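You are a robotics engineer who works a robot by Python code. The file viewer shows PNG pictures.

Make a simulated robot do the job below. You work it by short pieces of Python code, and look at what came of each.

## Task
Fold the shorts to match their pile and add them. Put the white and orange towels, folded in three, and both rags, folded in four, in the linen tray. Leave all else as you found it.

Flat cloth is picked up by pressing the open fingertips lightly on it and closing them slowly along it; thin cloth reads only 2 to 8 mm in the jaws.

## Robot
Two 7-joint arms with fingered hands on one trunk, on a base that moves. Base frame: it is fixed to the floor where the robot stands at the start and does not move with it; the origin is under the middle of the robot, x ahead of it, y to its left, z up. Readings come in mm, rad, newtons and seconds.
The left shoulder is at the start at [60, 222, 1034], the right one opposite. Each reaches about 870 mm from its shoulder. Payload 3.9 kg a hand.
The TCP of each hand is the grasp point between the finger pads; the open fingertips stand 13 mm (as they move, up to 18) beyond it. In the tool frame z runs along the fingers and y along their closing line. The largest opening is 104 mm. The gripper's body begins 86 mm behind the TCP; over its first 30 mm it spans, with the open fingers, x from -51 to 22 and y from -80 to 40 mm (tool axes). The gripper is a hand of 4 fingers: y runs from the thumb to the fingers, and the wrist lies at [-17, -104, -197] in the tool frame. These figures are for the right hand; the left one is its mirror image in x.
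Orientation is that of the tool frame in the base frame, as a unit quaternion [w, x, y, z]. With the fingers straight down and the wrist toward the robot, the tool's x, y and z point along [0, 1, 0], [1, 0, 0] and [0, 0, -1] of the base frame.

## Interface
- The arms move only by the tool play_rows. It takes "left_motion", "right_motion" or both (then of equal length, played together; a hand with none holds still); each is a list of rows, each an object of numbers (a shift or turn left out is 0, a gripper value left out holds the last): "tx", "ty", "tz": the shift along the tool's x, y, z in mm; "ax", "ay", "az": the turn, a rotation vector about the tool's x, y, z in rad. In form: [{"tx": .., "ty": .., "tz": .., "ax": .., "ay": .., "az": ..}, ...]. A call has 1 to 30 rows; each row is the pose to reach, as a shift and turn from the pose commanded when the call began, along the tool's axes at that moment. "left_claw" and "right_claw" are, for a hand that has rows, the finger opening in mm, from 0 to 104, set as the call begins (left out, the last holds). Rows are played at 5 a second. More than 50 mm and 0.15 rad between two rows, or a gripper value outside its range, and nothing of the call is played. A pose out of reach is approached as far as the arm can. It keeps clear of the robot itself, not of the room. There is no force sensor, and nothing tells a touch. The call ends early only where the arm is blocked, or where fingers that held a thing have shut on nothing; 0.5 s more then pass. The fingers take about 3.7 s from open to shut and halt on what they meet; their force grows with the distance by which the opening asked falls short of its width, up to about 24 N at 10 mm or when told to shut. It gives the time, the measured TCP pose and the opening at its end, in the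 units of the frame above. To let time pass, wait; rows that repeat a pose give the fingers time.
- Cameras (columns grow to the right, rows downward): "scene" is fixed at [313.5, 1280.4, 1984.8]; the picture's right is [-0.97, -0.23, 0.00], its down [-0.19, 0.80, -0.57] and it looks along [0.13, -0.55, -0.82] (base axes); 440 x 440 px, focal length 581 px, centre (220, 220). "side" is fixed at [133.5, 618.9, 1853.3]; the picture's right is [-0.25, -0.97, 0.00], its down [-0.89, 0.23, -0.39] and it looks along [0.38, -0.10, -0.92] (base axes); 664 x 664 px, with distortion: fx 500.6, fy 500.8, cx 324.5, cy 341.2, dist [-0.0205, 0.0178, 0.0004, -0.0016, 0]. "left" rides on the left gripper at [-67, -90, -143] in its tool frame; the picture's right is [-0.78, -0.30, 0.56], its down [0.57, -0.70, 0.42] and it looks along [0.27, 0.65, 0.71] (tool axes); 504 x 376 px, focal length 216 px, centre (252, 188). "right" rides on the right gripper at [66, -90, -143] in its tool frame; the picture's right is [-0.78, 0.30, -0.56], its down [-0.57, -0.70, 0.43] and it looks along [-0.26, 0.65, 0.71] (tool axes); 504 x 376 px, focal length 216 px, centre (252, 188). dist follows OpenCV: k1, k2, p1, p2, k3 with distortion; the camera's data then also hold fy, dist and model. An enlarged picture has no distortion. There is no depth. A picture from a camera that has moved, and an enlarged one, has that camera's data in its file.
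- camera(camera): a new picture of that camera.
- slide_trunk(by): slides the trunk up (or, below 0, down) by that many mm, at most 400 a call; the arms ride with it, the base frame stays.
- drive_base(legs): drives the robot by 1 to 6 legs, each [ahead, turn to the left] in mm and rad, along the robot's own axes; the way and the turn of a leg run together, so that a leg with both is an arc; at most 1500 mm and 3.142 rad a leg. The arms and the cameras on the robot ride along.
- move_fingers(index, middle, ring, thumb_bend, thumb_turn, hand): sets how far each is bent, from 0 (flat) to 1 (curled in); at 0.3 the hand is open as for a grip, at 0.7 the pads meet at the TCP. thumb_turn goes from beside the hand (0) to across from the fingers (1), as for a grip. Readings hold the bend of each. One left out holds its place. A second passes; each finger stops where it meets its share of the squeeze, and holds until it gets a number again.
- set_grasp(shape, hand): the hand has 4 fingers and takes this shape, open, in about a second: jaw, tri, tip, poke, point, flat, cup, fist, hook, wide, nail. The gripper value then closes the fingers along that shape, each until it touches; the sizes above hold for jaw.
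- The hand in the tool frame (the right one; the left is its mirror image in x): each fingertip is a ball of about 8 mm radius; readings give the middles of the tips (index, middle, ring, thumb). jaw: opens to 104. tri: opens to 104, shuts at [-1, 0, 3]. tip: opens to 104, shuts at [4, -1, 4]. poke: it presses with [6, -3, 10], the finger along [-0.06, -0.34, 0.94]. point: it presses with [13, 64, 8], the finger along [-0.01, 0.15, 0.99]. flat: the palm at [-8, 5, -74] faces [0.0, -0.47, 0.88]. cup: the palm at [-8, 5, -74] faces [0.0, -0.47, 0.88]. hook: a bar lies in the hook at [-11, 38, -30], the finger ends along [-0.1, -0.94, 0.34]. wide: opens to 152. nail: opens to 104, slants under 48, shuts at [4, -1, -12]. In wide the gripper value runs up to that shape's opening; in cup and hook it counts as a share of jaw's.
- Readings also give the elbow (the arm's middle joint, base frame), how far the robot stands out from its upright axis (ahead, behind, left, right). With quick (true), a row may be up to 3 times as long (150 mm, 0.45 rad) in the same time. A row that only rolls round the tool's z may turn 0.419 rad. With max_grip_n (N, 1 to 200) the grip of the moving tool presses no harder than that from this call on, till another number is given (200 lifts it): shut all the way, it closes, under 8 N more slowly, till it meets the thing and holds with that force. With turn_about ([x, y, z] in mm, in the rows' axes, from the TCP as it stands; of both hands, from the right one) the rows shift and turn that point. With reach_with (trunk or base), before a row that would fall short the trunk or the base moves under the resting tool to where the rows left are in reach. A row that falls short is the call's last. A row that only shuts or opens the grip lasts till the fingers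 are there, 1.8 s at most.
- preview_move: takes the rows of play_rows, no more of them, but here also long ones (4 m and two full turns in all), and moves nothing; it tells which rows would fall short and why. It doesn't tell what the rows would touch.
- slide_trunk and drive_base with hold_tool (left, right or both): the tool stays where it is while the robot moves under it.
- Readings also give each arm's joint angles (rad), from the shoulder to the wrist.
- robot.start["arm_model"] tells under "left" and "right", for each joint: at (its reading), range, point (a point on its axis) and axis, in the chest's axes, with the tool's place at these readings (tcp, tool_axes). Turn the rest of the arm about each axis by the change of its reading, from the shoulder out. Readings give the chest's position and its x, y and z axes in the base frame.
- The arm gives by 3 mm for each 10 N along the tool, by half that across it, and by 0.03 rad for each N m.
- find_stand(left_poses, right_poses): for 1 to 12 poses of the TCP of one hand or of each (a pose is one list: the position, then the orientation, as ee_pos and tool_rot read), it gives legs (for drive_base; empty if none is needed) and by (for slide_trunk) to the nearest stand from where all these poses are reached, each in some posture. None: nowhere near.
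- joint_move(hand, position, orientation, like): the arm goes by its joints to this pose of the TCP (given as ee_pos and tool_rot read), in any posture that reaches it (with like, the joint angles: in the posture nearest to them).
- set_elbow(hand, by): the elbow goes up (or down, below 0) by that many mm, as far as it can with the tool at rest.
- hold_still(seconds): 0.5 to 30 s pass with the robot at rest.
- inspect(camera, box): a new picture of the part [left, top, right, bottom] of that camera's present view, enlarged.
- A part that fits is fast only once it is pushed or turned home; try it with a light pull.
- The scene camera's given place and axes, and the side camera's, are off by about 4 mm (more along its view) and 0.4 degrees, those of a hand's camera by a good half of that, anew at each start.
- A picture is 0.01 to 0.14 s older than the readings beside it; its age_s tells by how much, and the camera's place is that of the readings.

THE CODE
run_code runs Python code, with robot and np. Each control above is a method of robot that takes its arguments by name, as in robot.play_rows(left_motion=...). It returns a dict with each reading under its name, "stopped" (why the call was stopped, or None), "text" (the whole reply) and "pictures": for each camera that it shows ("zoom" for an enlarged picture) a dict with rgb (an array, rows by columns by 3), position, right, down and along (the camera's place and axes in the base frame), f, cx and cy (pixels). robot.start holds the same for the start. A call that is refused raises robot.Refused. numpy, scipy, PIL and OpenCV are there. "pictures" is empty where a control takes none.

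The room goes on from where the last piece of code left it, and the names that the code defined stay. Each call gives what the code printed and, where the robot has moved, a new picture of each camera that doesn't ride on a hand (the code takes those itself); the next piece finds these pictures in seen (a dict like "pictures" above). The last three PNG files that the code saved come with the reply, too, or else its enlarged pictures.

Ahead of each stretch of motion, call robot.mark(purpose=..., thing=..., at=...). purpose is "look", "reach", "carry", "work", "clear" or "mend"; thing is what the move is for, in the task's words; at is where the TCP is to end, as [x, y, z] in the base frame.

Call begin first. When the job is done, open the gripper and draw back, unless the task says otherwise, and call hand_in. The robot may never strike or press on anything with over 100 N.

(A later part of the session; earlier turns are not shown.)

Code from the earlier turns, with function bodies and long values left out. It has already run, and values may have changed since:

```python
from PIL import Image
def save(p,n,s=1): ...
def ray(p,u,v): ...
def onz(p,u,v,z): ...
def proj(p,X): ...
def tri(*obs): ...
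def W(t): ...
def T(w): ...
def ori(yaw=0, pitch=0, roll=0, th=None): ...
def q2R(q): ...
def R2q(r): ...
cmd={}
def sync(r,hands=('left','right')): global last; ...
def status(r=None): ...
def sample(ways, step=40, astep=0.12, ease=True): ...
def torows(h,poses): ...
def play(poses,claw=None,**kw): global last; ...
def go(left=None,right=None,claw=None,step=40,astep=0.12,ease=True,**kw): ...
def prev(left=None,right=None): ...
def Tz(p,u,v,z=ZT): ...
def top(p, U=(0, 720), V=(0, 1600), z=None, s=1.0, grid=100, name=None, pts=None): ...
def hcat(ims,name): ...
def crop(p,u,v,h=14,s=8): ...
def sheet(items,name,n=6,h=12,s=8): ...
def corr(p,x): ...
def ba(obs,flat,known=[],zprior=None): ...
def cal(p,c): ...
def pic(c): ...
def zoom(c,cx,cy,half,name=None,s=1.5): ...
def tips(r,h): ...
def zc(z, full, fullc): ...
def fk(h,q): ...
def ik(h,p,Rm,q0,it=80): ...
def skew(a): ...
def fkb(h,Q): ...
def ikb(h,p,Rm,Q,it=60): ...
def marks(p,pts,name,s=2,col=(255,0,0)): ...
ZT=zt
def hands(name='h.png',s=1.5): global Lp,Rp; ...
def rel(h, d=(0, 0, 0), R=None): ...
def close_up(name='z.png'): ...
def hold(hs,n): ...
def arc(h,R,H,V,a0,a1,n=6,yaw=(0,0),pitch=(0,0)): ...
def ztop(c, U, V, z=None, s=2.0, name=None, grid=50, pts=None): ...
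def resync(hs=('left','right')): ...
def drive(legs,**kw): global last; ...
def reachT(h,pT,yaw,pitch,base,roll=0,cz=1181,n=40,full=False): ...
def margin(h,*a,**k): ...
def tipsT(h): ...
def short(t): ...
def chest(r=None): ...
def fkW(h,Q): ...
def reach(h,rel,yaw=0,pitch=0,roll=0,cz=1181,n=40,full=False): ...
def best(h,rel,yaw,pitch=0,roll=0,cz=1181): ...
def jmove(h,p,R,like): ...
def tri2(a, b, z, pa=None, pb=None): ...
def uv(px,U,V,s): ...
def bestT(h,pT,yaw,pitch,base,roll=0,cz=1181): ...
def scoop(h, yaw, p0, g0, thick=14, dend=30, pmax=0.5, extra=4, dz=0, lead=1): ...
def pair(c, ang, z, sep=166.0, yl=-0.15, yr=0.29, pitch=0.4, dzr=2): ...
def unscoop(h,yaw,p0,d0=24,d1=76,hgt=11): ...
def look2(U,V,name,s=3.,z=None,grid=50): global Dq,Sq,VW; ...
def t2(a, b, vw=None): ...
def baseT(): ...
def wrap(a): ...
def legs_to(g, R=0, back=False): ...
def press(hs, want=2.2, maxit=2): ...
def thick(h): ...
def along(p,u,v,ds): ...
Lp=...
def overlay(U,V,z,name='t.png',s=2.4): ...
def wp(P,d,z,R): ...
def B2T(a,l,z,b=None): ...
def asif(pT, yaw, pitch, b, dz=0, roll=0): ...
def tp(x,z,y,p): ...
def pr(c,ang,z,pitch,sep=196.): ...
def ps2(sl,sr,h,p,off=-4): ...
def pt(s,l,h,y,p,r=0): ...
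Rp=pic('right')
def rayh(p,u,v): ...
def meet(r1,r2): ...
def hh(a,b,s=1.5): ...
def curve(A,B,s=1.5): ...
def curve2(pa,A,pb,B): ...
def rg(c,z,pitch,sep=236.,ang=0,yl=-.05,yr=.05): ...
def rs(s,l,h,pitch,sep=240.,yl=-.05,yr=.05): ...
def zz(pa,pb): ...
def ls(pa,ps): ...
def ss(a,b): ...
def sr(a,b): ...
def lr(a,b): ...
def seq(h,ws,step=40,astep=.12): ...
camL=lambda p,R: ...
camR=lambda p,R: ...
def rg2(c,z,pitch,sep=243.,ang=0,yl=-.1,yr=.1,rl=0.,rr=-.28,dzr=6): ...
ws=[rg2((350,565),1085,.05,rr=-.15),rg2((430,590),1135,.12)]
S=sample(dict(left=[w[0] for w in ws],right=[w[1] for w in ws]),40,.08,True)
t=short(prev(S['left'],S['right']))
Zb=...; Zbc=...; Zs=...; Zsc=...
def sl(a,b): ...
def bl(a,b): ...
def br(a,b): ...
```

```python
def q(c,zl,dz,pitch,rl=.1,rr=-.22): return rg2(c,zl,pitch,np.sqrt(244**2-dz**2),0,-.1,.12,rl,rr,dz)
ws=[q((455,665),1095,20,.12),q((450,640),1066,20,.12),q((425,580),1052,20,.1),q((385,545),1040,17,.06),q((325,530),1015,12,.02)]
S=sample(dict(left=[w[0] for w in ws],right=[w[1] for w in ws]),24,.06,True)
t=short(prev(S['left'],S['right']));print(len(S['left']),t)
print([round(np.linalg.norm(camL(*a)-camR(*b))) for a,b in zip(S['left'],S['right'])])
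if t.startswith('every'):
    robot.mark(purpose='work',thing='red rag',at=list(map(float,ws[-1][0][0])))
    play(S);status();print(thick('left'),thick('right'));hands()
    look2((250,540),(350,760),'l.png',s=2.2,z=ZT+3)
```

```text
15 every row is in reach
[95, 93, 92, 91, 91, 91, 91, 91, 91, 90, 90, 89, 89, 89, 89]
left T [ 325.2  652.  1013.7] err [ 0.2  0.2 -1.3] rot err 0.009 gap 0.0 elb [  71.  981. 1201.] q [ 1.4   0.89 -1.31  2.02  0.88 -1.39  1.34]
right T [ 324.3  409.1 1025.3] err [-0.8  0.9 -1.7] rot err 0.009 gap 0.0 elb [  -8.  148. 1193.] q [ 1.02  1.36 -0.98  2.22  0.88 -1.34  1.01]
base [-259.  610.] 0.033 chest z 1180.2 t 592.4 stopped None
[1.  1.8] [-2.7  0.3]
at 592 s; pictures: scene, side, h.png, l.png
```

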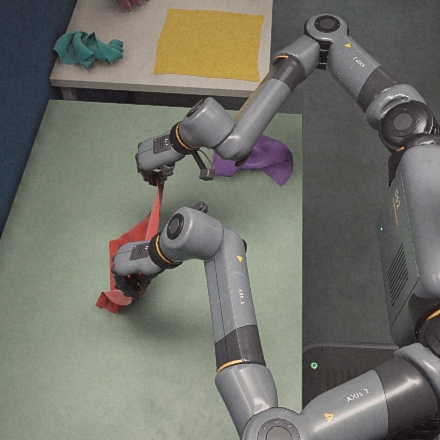

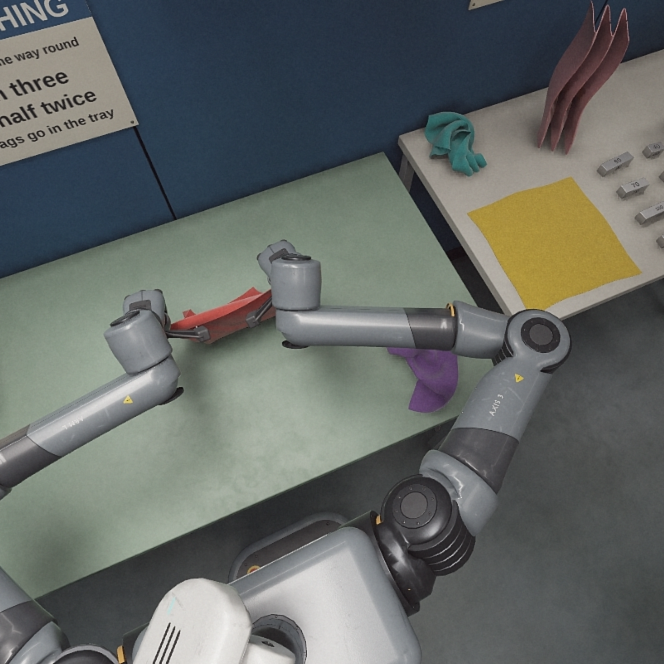

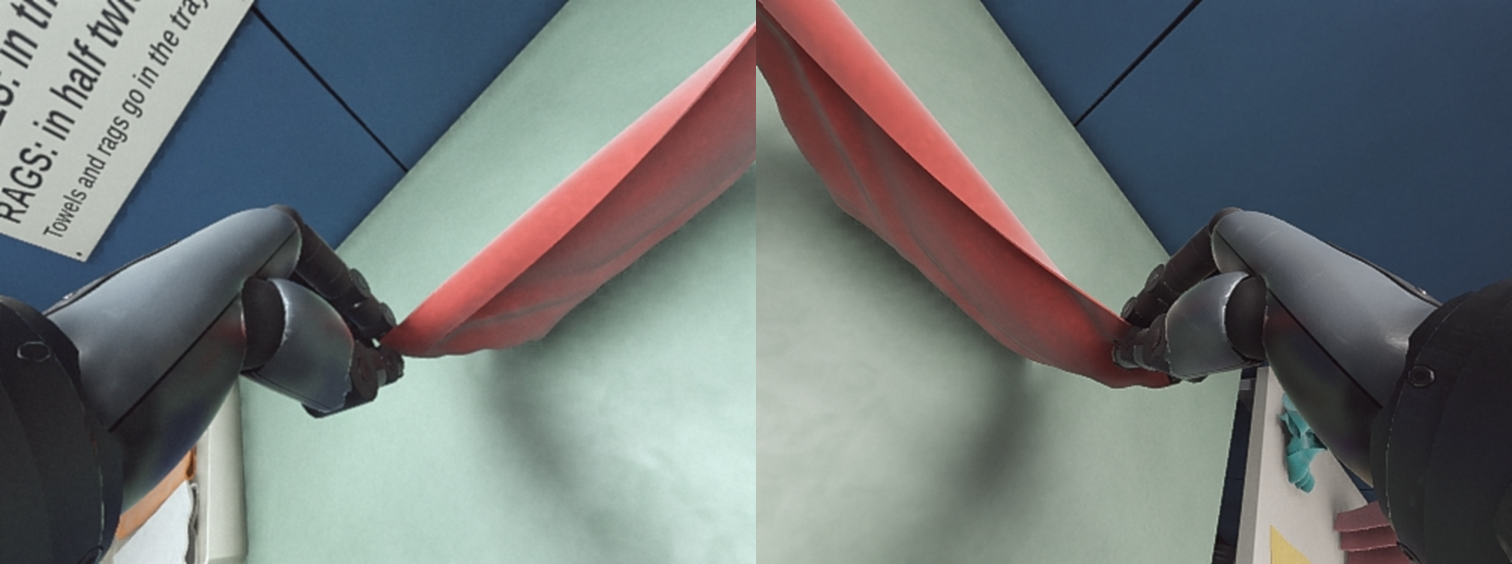

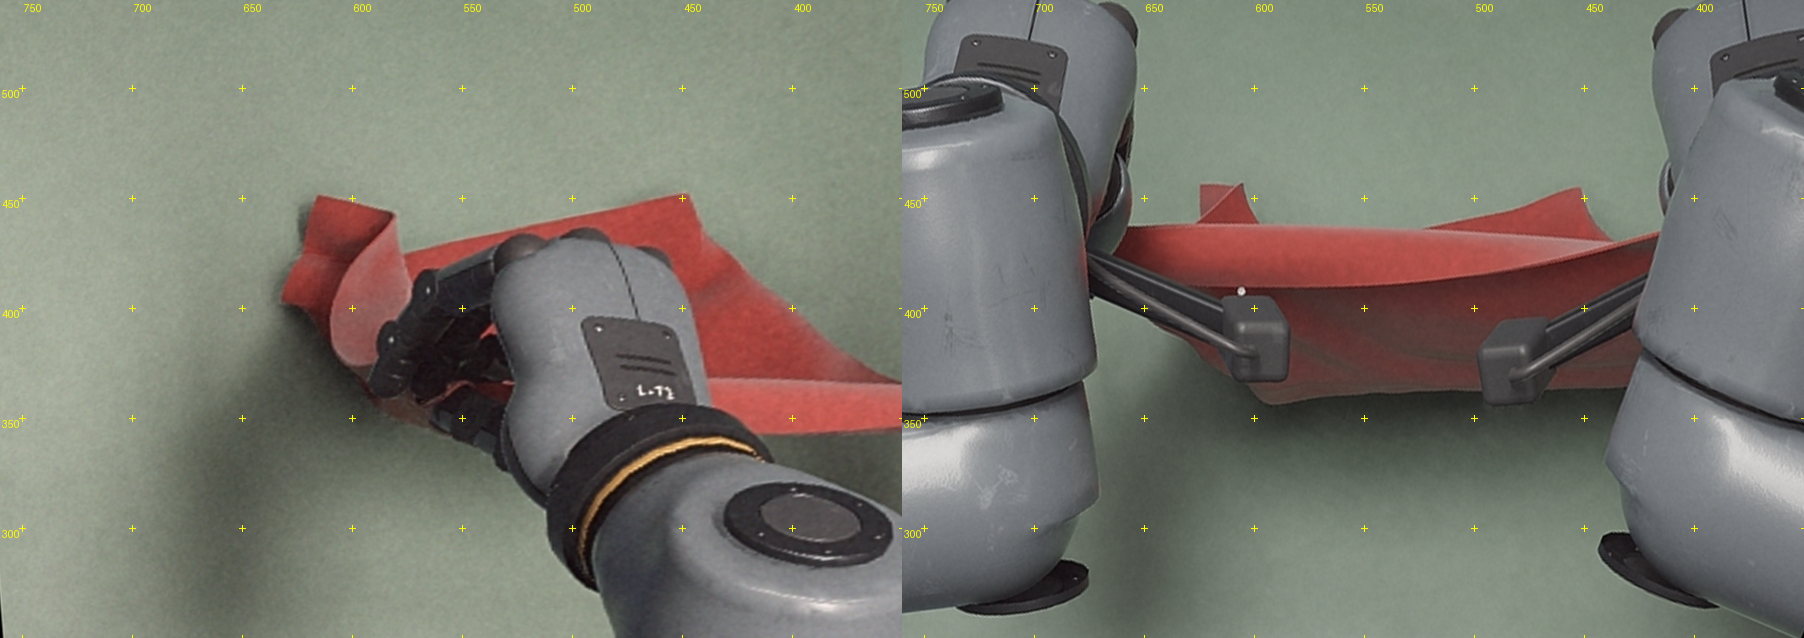

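```python
ws=[q((290,560),1095,12,.06,.05,-.2),q((250,620),1112,12,.1,.03,-.2)]
S=sample(dict(left=[w[0] for w in ws],right=[w[1] for w in ws]),35,.06,True)
t=short(prev(S['left'],S['right']));print(len(S['left']),t)
if t.startswith('every'):
    robot.mark(purpose='mend',thing='red rag',at=list(map(float,ws[-1][0][0])))
    play(S);last=robot.hold_still(seconds=1.);status();print(thick('left'),thick('right'));hands()
    Zs=zoom('side',195,375,75);Zb=zoom('scene',180,300,65)
    hcat([Image.fromarray(Zs['rgb']).resize((996,996),Image.LANCZOS),Image.fromarray(Zb['rgb']).resize((996,996),Image.LANCZOS)],'a.png')
    Zsc=cal(Zs,'side');Zbc=cal(Zb,'scene')
```

```text
7 every row is in reach
left T [ 249.9  742.1 1109.2] err [-0.1  0.2 -2.8] rot err 0.005 gap 0.0 elb [ -30. 1077. 1249.] q [ 1.34  1.4  -1.04  2.44  1.09 -1.35  1.3 ]
right T [ 249.7  498.3 1122.8] err [-0.3  0.1 -1.2] rot err 0.008 gap 0.0 elb [  30.  176. 1218.] q [ 1.24  1.25 -0.88  2.43  1.03 -1.68  1.23]
base [-259.  610.] 0.033 chest z 1181.2 t 595.5 stopped None
[1.  1.8] [-2.7  0.3]
at 597 s; pictures: scene, side, h.png, a.png
```

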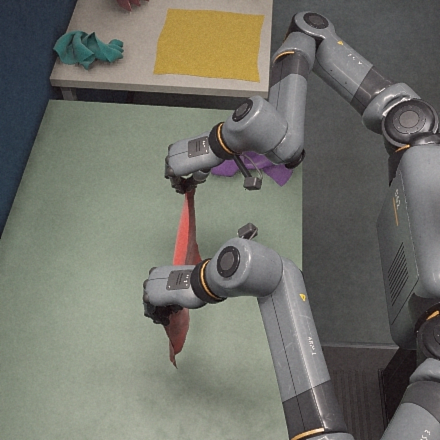

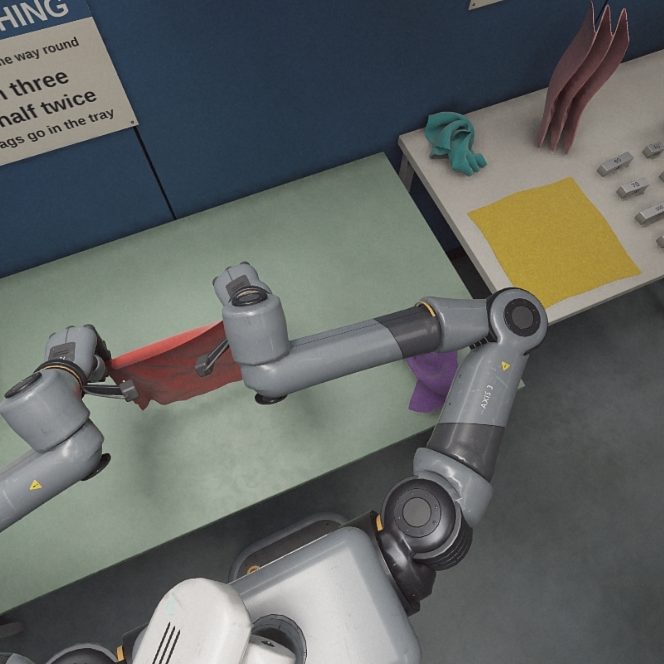

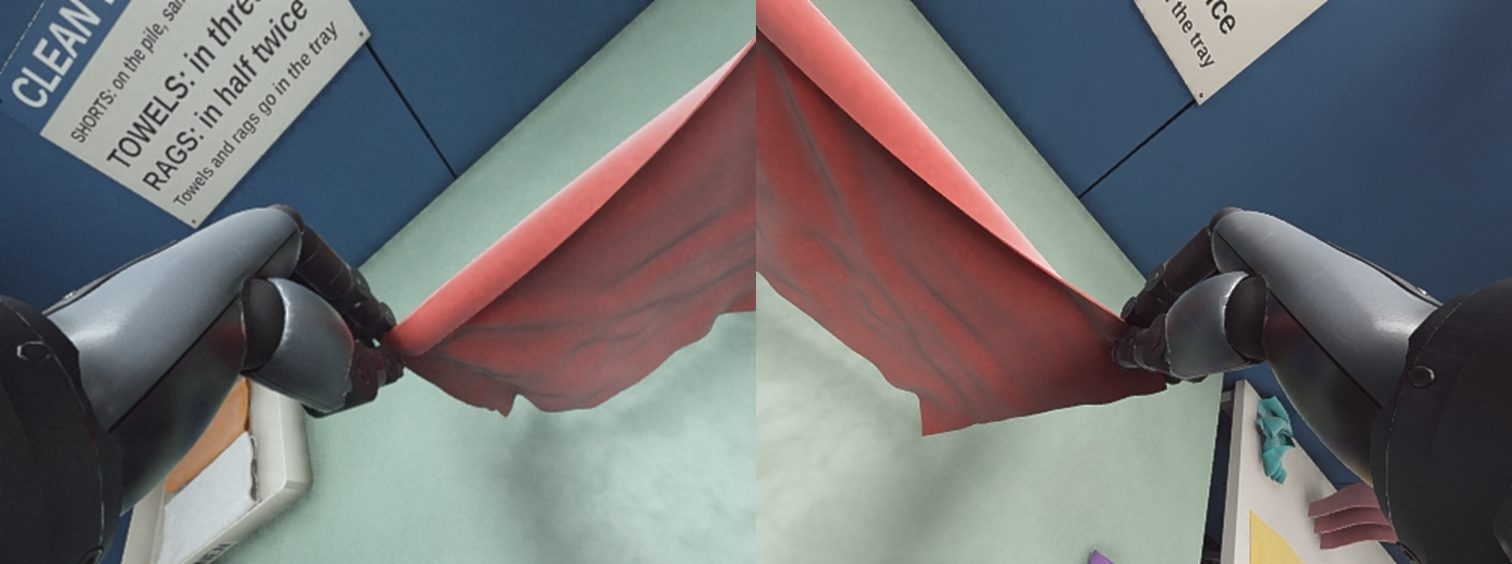

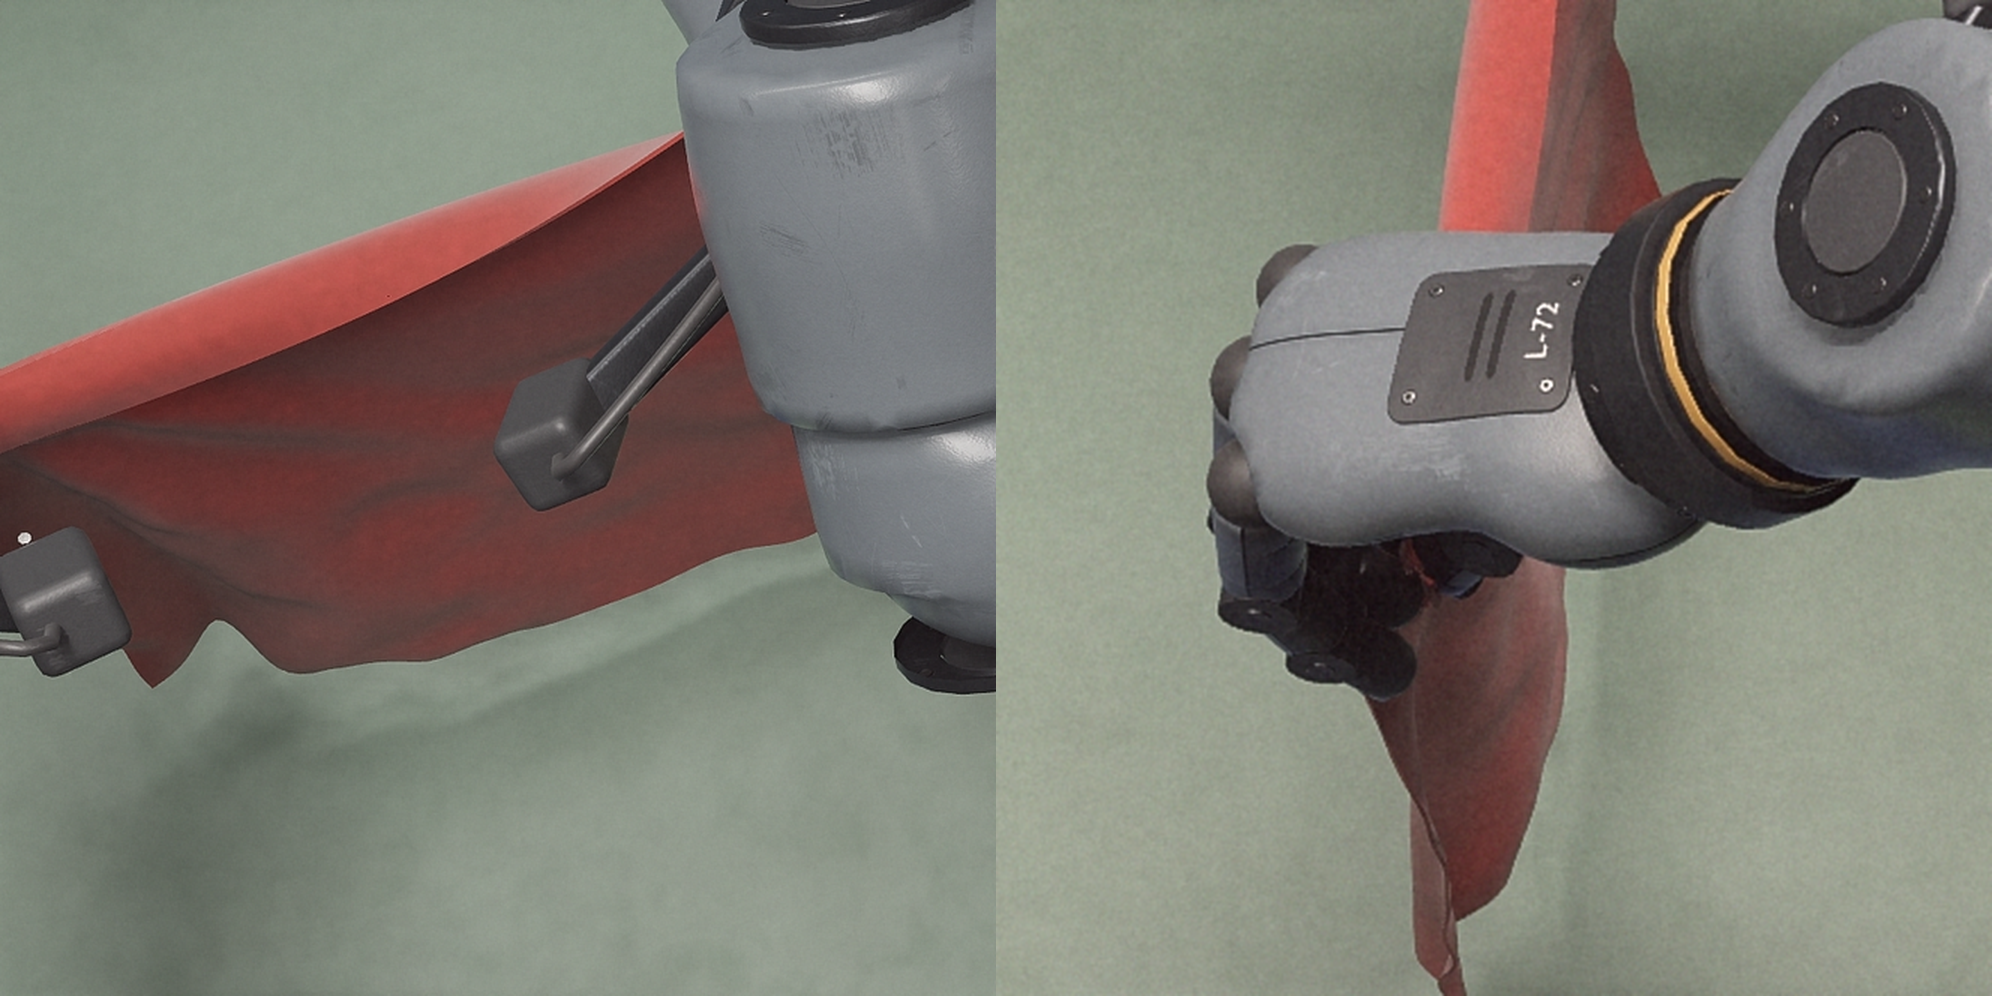

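```python
ws=[q((265,614),1076,12,.08,.03,-.2),q((330,575),1050,12,.03,.03,-.2),q((412,556),1002,8,0,.03,-.2)]
S=sample(dict(left=[w[0] for w in ws],right=[w[1] for w in ws]),24,.06,True)
t=short(prev(S['left'],S['right']));print(len(S['left']),t)
if t.startswith('every'):
    robot.mark(purpose='work',thing='red rag',at=list(map(float,ws[-1][0][0])))
    play(S);status();print(thick('left'),thick('right'));hands()
    look2((220,510),(350,760),'l.png',s=2.2,z=ZT+3)
```

```text
11 every row is in reach
left T [ 412.1  678.2 1000.2] err [ 0.   0.2 -1.8] rot err 0.005 gap 0.0 elb [  80.  967. 1189.] q [ 1.37  0.82 -1.29  1.68  0.95 -1.19  1.12]
right T [ 412.   435.  1008.7] err [-0.2  0.9 -1.3] rot err 0.010 gap 0.0 elb [  54.  200. 1170.] q [ 1.14  1.08 -1.07  1.83  0.87 -1.3   0.89]
base [-259.  610.] 0.033 chest z 1180.4 t 599.7 stopped None
[1.3 2.5] [-2.5 -0.1]
at 600 s; pictures: scene, side, h.png, l.png
```

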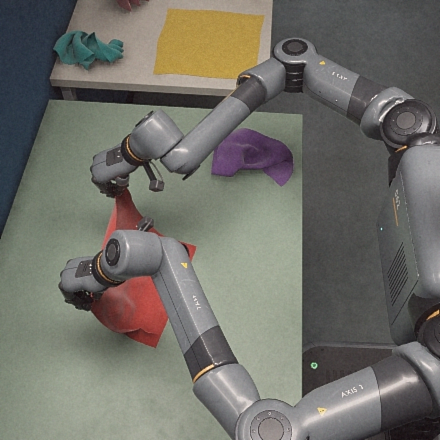

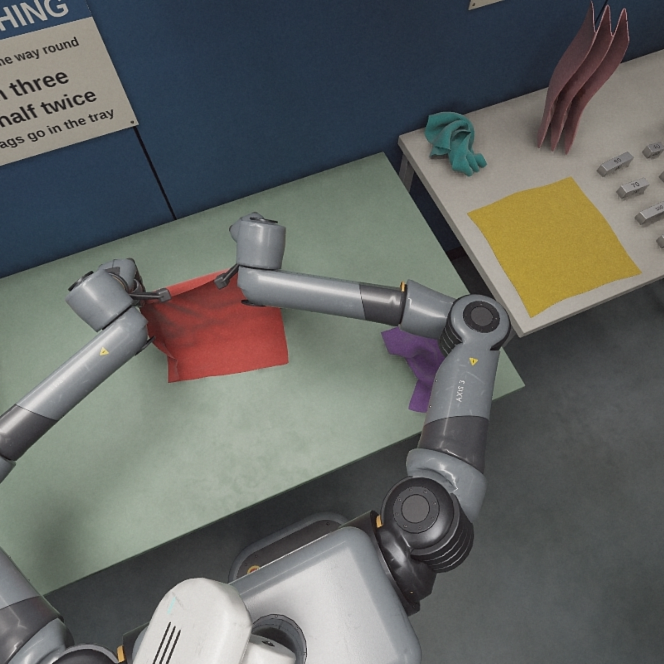

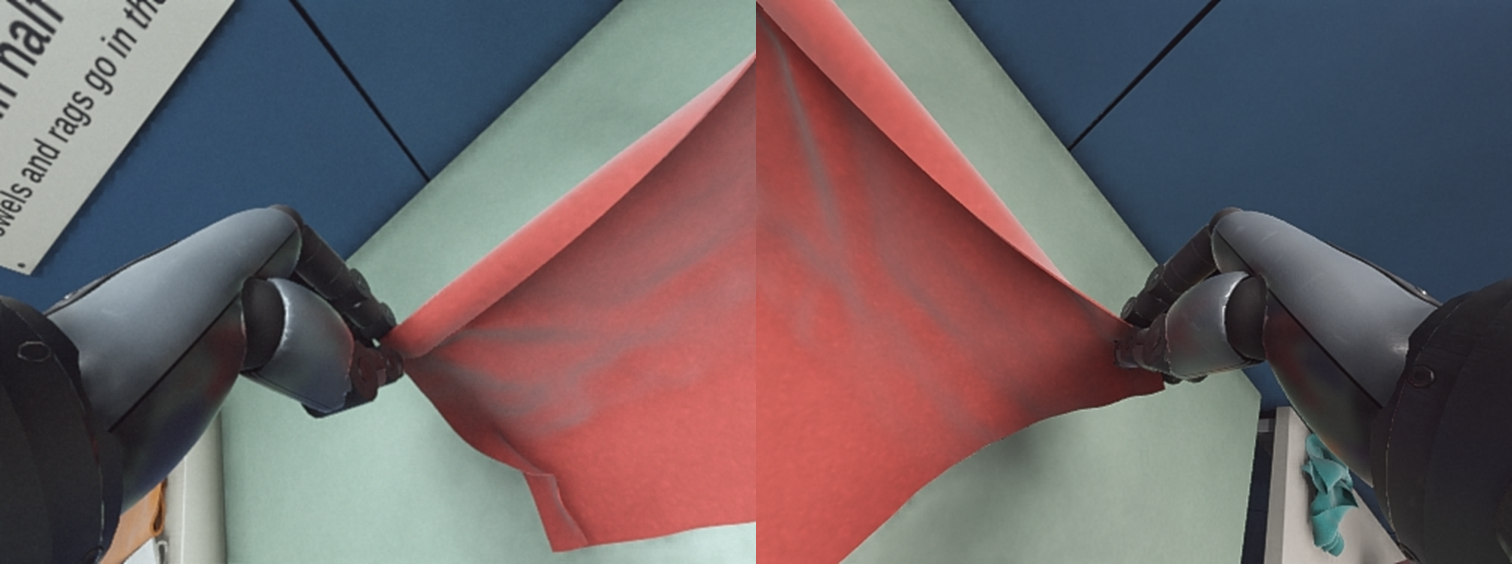

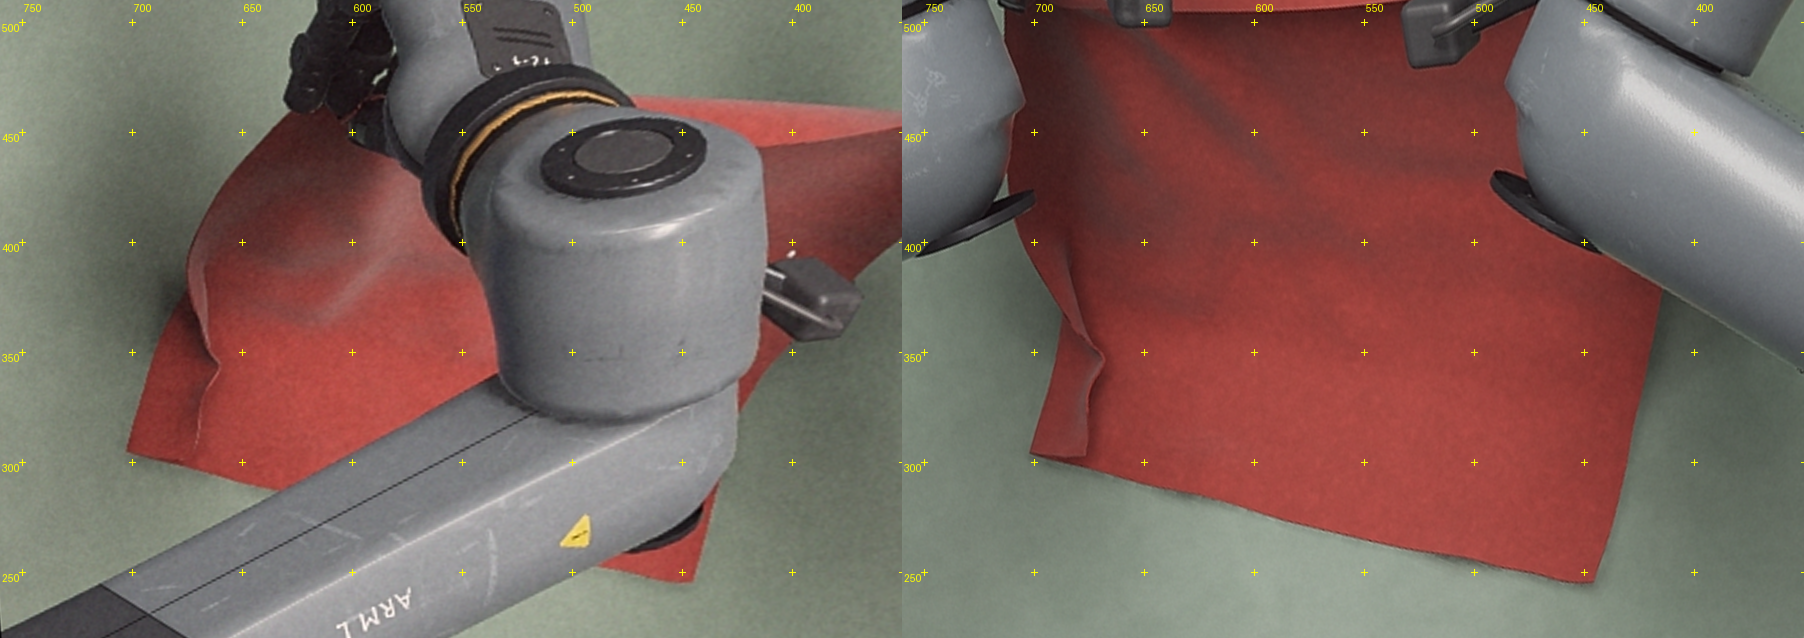

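```python
def q2(c,zl,dz,pitch,ang,rl=.03,rr=-.2): return rg2(c,zl,pitch,np.sqrt(243**2-dz**2),ang,-.1,.12,rl,rr,dz)
bt=baseT();b1=np.array([bt[0]+90*np.cos(bt[2]),bt[1]+90*np.sin(bt[2]),bt[2]])
end=q2((535,545),ZT+32,0,-.25,-.09,0,-.12)
print(short(prev([asif(T(end[0][0]),-.19,-.25,b1)],[asif(T(end[1][0]),.03,-.25,b1,roll=-.12)])))
end2=q2((570,542),ZT+60,0,-.15,-.09,0,-.12)
print(short(prev([asif(T(end2[0][0]),-.19,-.15,b1)],[asif(T(end2[1][0]),.03,-.15,b1,roll=-.12)])))
```

```text
every row is in reach
every row is in reach
at 600 s; pictures: scene, side
```

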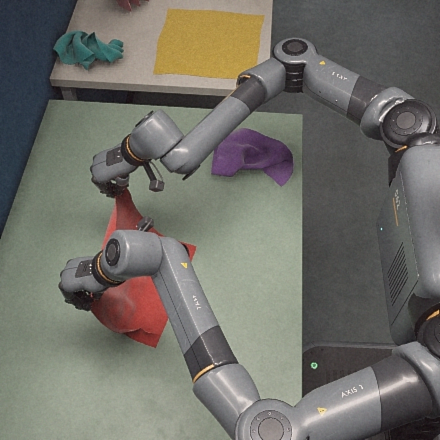

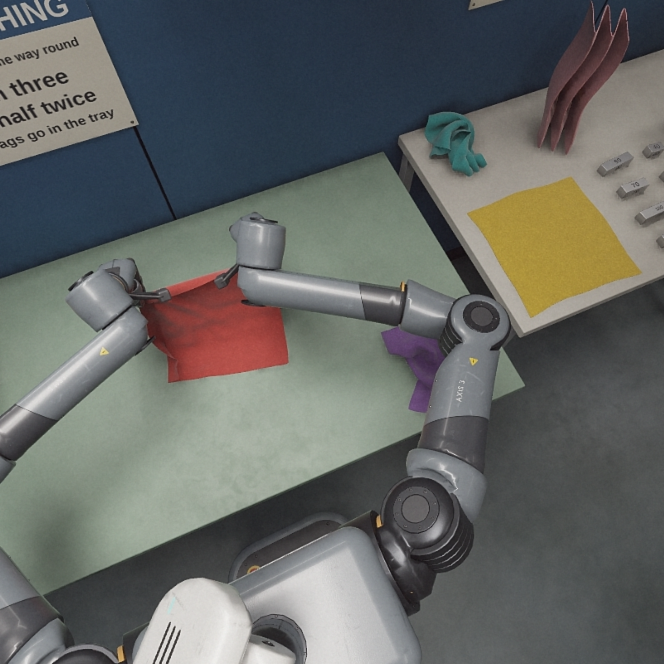

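```python
robot.mark(purpose='work',thing='red rag',at=list(map(float,end[0][0])))
keep=dict(cmd);r=drive([[90,0]],hold_tool='both');print(r.get('cut short'),baseT())
for h in cmd: print(h,(cmd[h][0]-keep[h][0]).round(1))
ws=[q2((470,548),945,4,-.08,-.06,.02,-.18),q2((515,542),890,2,-.2,-.11,0,-.14),q2((535,539),862,0,-.25,-.12,0,-.12)]
S=sample(dict(left=[w[0] for w in ws],right=[w[1] for w in ws]),22,.06,True)
t=short(prev(S['left'],S['right']));print(len(S['left']),t)
if t.startswith('every'):
    play(S);status();print(thick('left'),thick('right'));hands()
    look2((240,600),(350,760),'l.png',s=2.2,z=ZT+3)
```

```text
None [-1.68516931e+02  6.15824572e+02  3.80000000e-02]
left [ 1.7  0.  -1.8]
right [ 0.7  1.  -2.1]
11 every row is in reach
left T [548.4 658.8 861.5] err [-1.  -1.  -0.5] rot err 0.004 gap 0.0 elb [ 197.  856. 1136.] q [ 1.34  0.38 -1.35  0.93  1.24 -1.04  0.63]
right T [519.5 418.7 861.7] err [-1.   0.2 -0.3] rot err 0.002 gap 0.0 elb [ 166.  246. 1119.] q [ 1.06  0.86 -1.17  1.42  0.98 -1.21  0.83]
base [-169.  616.] 0.038 chest z 1180.8 t 605.0 stopped None
[1.  1.6] [-2.2 -0.1]
at 605 s; pictures: scene, side, h.png, l.png
```

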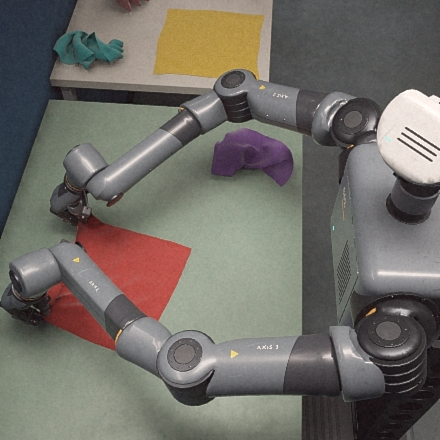

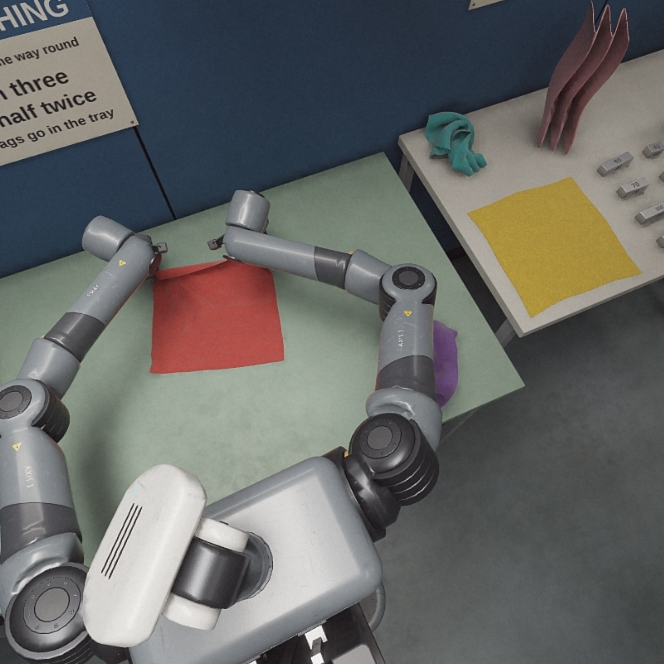

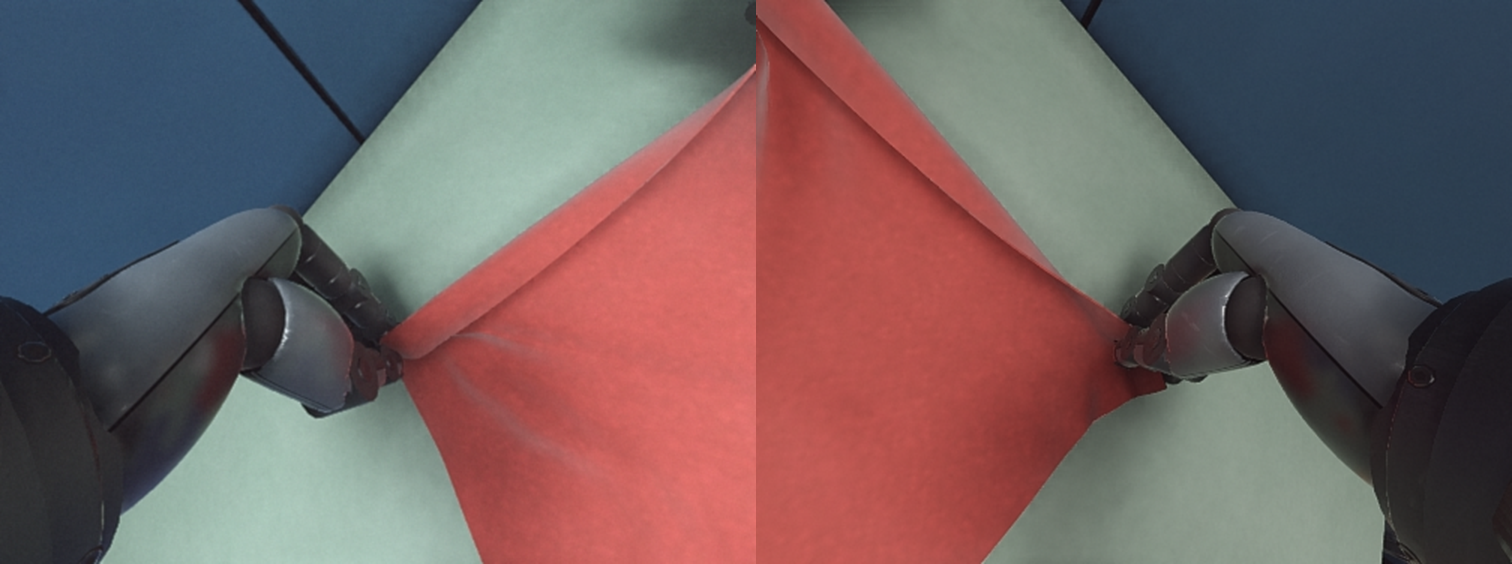

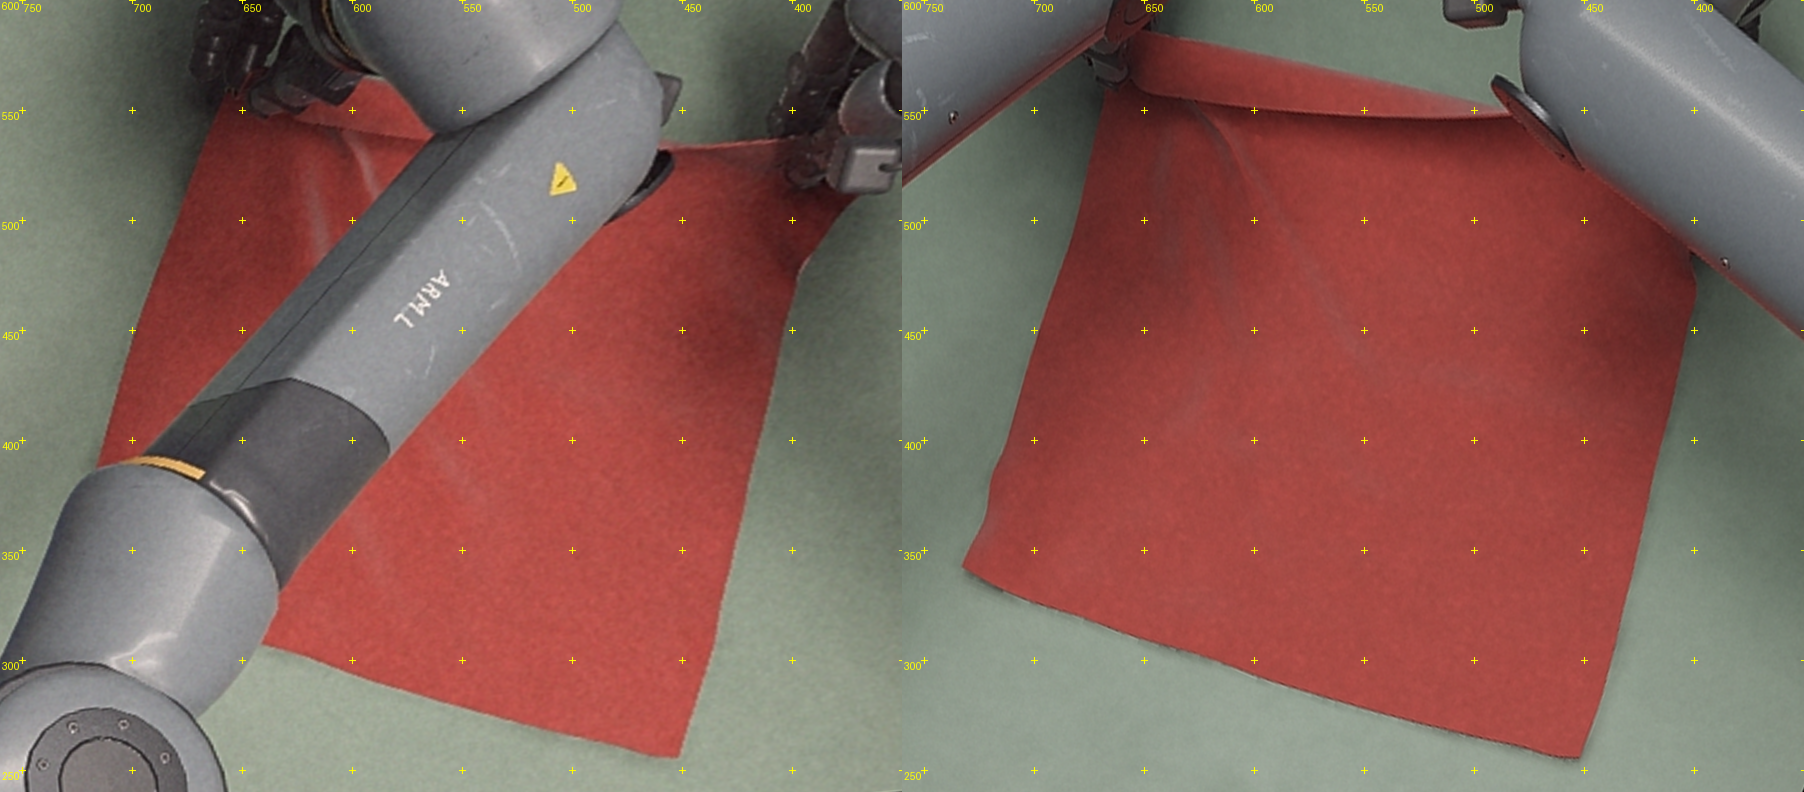

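```python
ws=[q2((535+i*1.2,539-i*.3),862-i*.6,0,-.25,-.12,0,-.12) for i in range(1,9)]
robot.mark(purpose='clear',thing='red rag',at=list(map(float,q2((545,535),940,0,-.05,-.2,0,0)[0][0])))
play(dict(left=[w[0] for w in ws],right=[w[1] for w in ws]),claw=dict(left=46,right=46))
ws=[q2((552,534),885,0,-.2,-.14,0,-.1),q2((545,530),945,0,.0,-.2,0,0)]
S=sample(dict(left=[w[0] for w in ws],right=[w[1] for w in ws]),25,.08,True)
t=short(prev(S['left'],S['right']));print(len(S['left']),t)
if t.startswith('every'):
    play(S);status();hands()
    look2((240,660),(330,760),'l.png',s=2.1,z=ZT+3)
    overlay((440,660),(330,730),ZT+2,'t.png',2.3)
```

```text
6 every row is in reach
left T [568.6 649.2 945.1] err [-0.5  0.1  0.1] rot err 0.003 gap 45.3 elb [ 193.  908. 1163.] q [ 1.37  0.57 -1.33  1.24  1.07 -0.93  0.76]
right T [520.5 411.2 945.2] err [-0.4  0.2  0.2] rot err 0.004 gap 46.0 elb [ 131.  195. 1140.] q [ 1.    1.08 -1.05  1.73  0.82 -1.14  1.09]
base [-169.  616.] 0.038 chest z 1181.2 t 608.7 stopped None
at 609 s; pictures: scene, side, h.png, l.png, t.png
```

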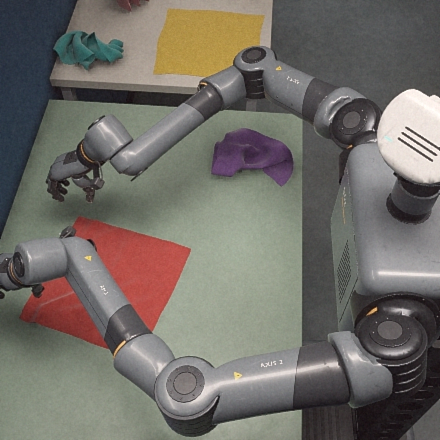

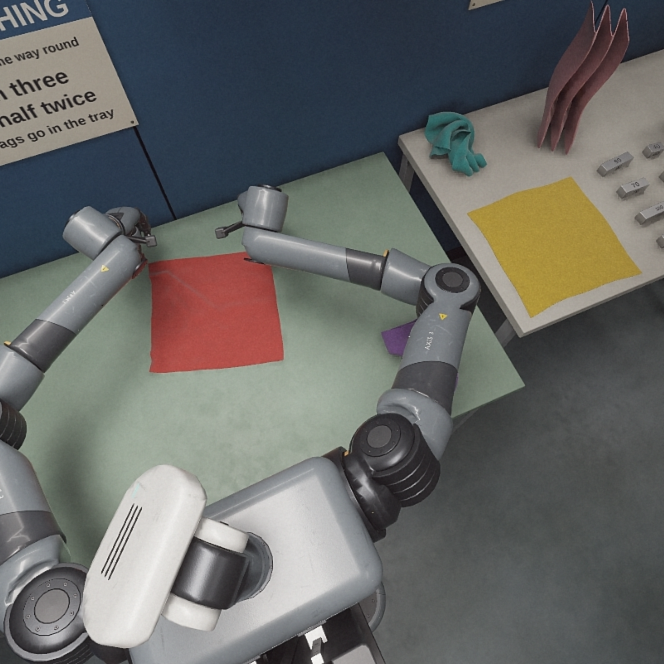

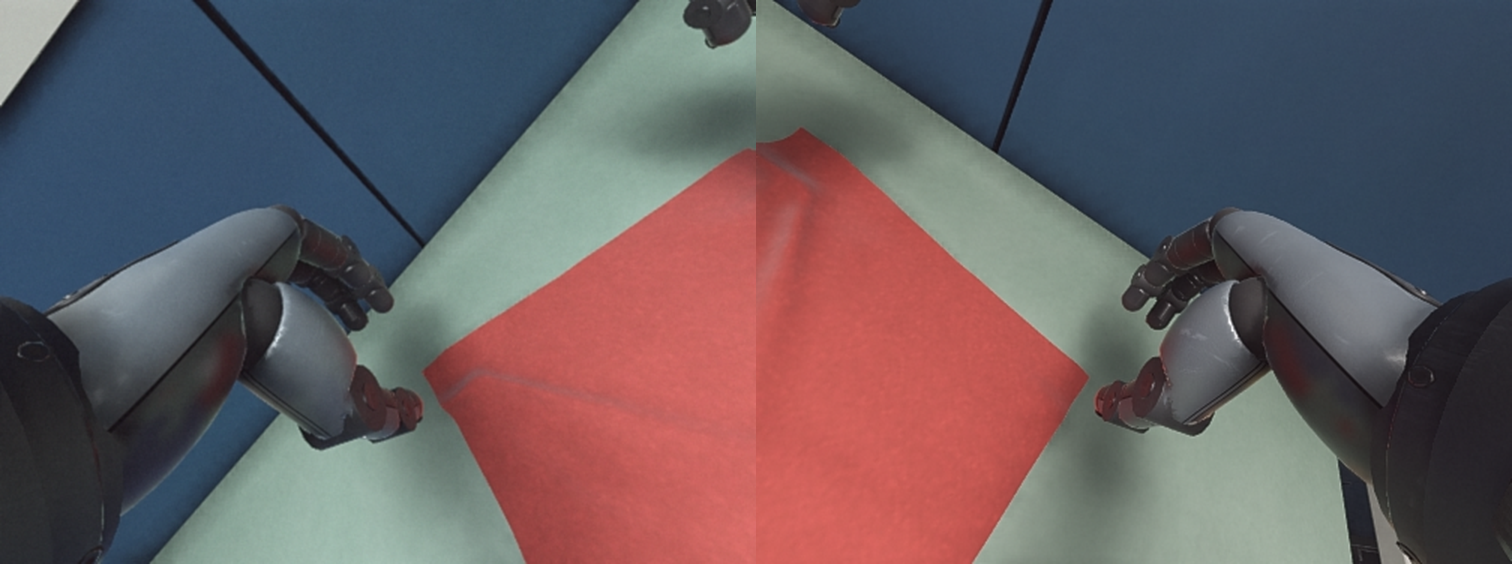

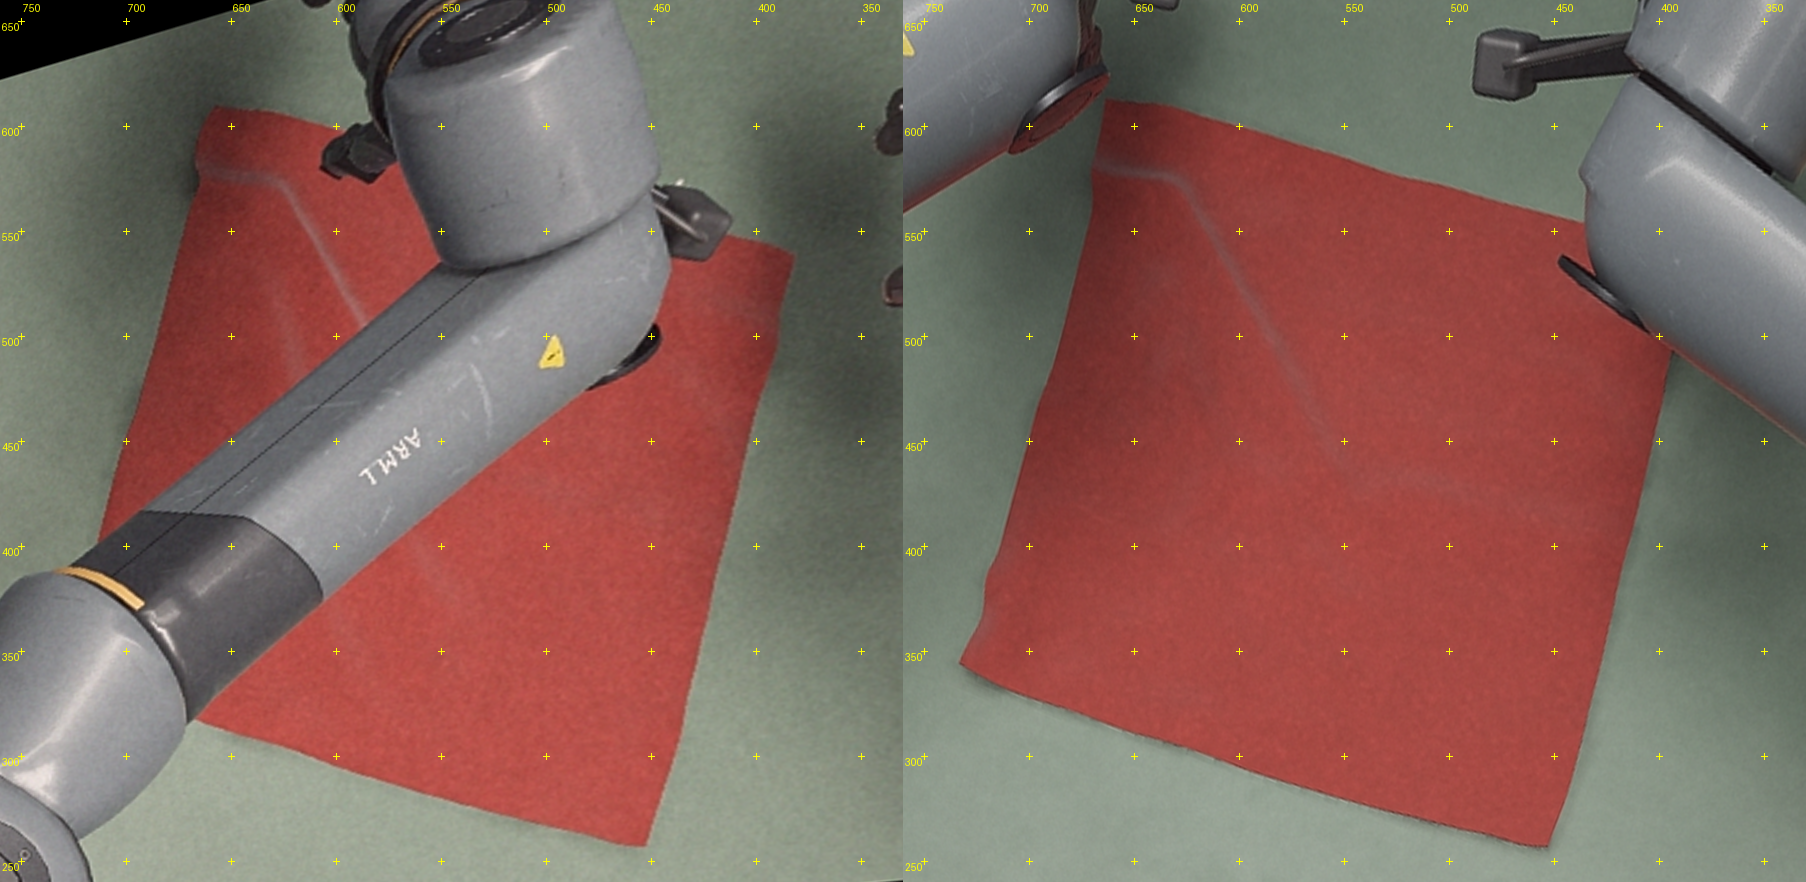

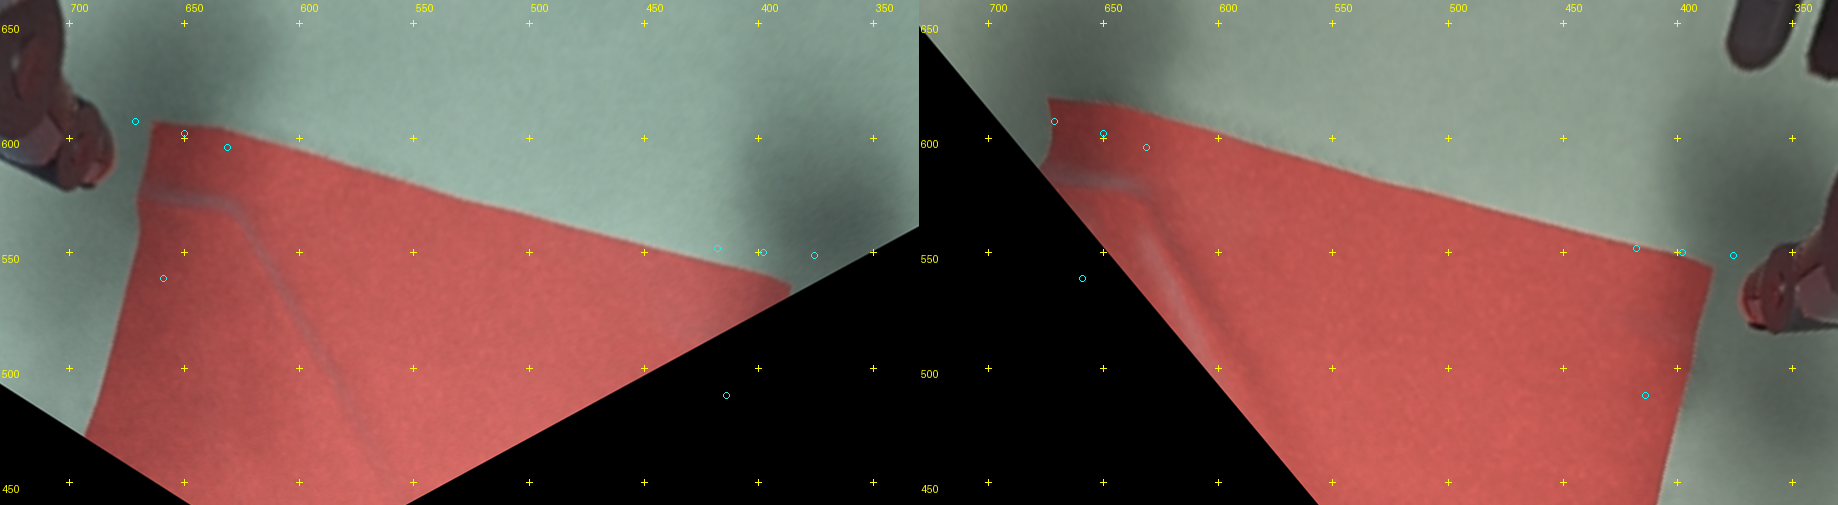

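```python
an=-.255;dr=np.array([np.cos(an),np.sin(an)]);nr=np.array([-dr[1],dr[0]])
PL=np.array([605,638.])-21*dr;PR=np.array([551,408.])-21*dr
yl,yr=an+.02,an+.03
def two(pl,pr_,h,p,dh=4): return (W([*pl,ZT+h]),ori(yl,p)),(W([*pr_,ZT+h+dh]),ori(yr,p))
QL=np.array([335,709.])+38*dr;QR=np.array([263,477.])+38*dr
print(PL,PR,QL,QR,np.linalg.norm(PL-PR),np.linalg.norm(QL-QR))
ws=[two(PL,PR,9,.01),two((PL+QL)/2,(PR+QR)/2,90,.2),two(QL,QR,34,.38),two(QL-40*dr,QR-40*dr,100,.3)]
print(short(prev([w[0] for w in ws],[w[1] for w in ws])))
print([round(np.linalg.norm(camL(*a)-camR(*b))) for a,b in ws])
```

```text
[584.67907079 643.29715358] [530.67907079 413.29715358] [371.77120524 699.41467447] [299.77120524 467.41467447] 236.25410049351524 242.91562321102356
every row is in reach
[104, 108, 112, 112]
at 609 s; pictures: scene, side
```

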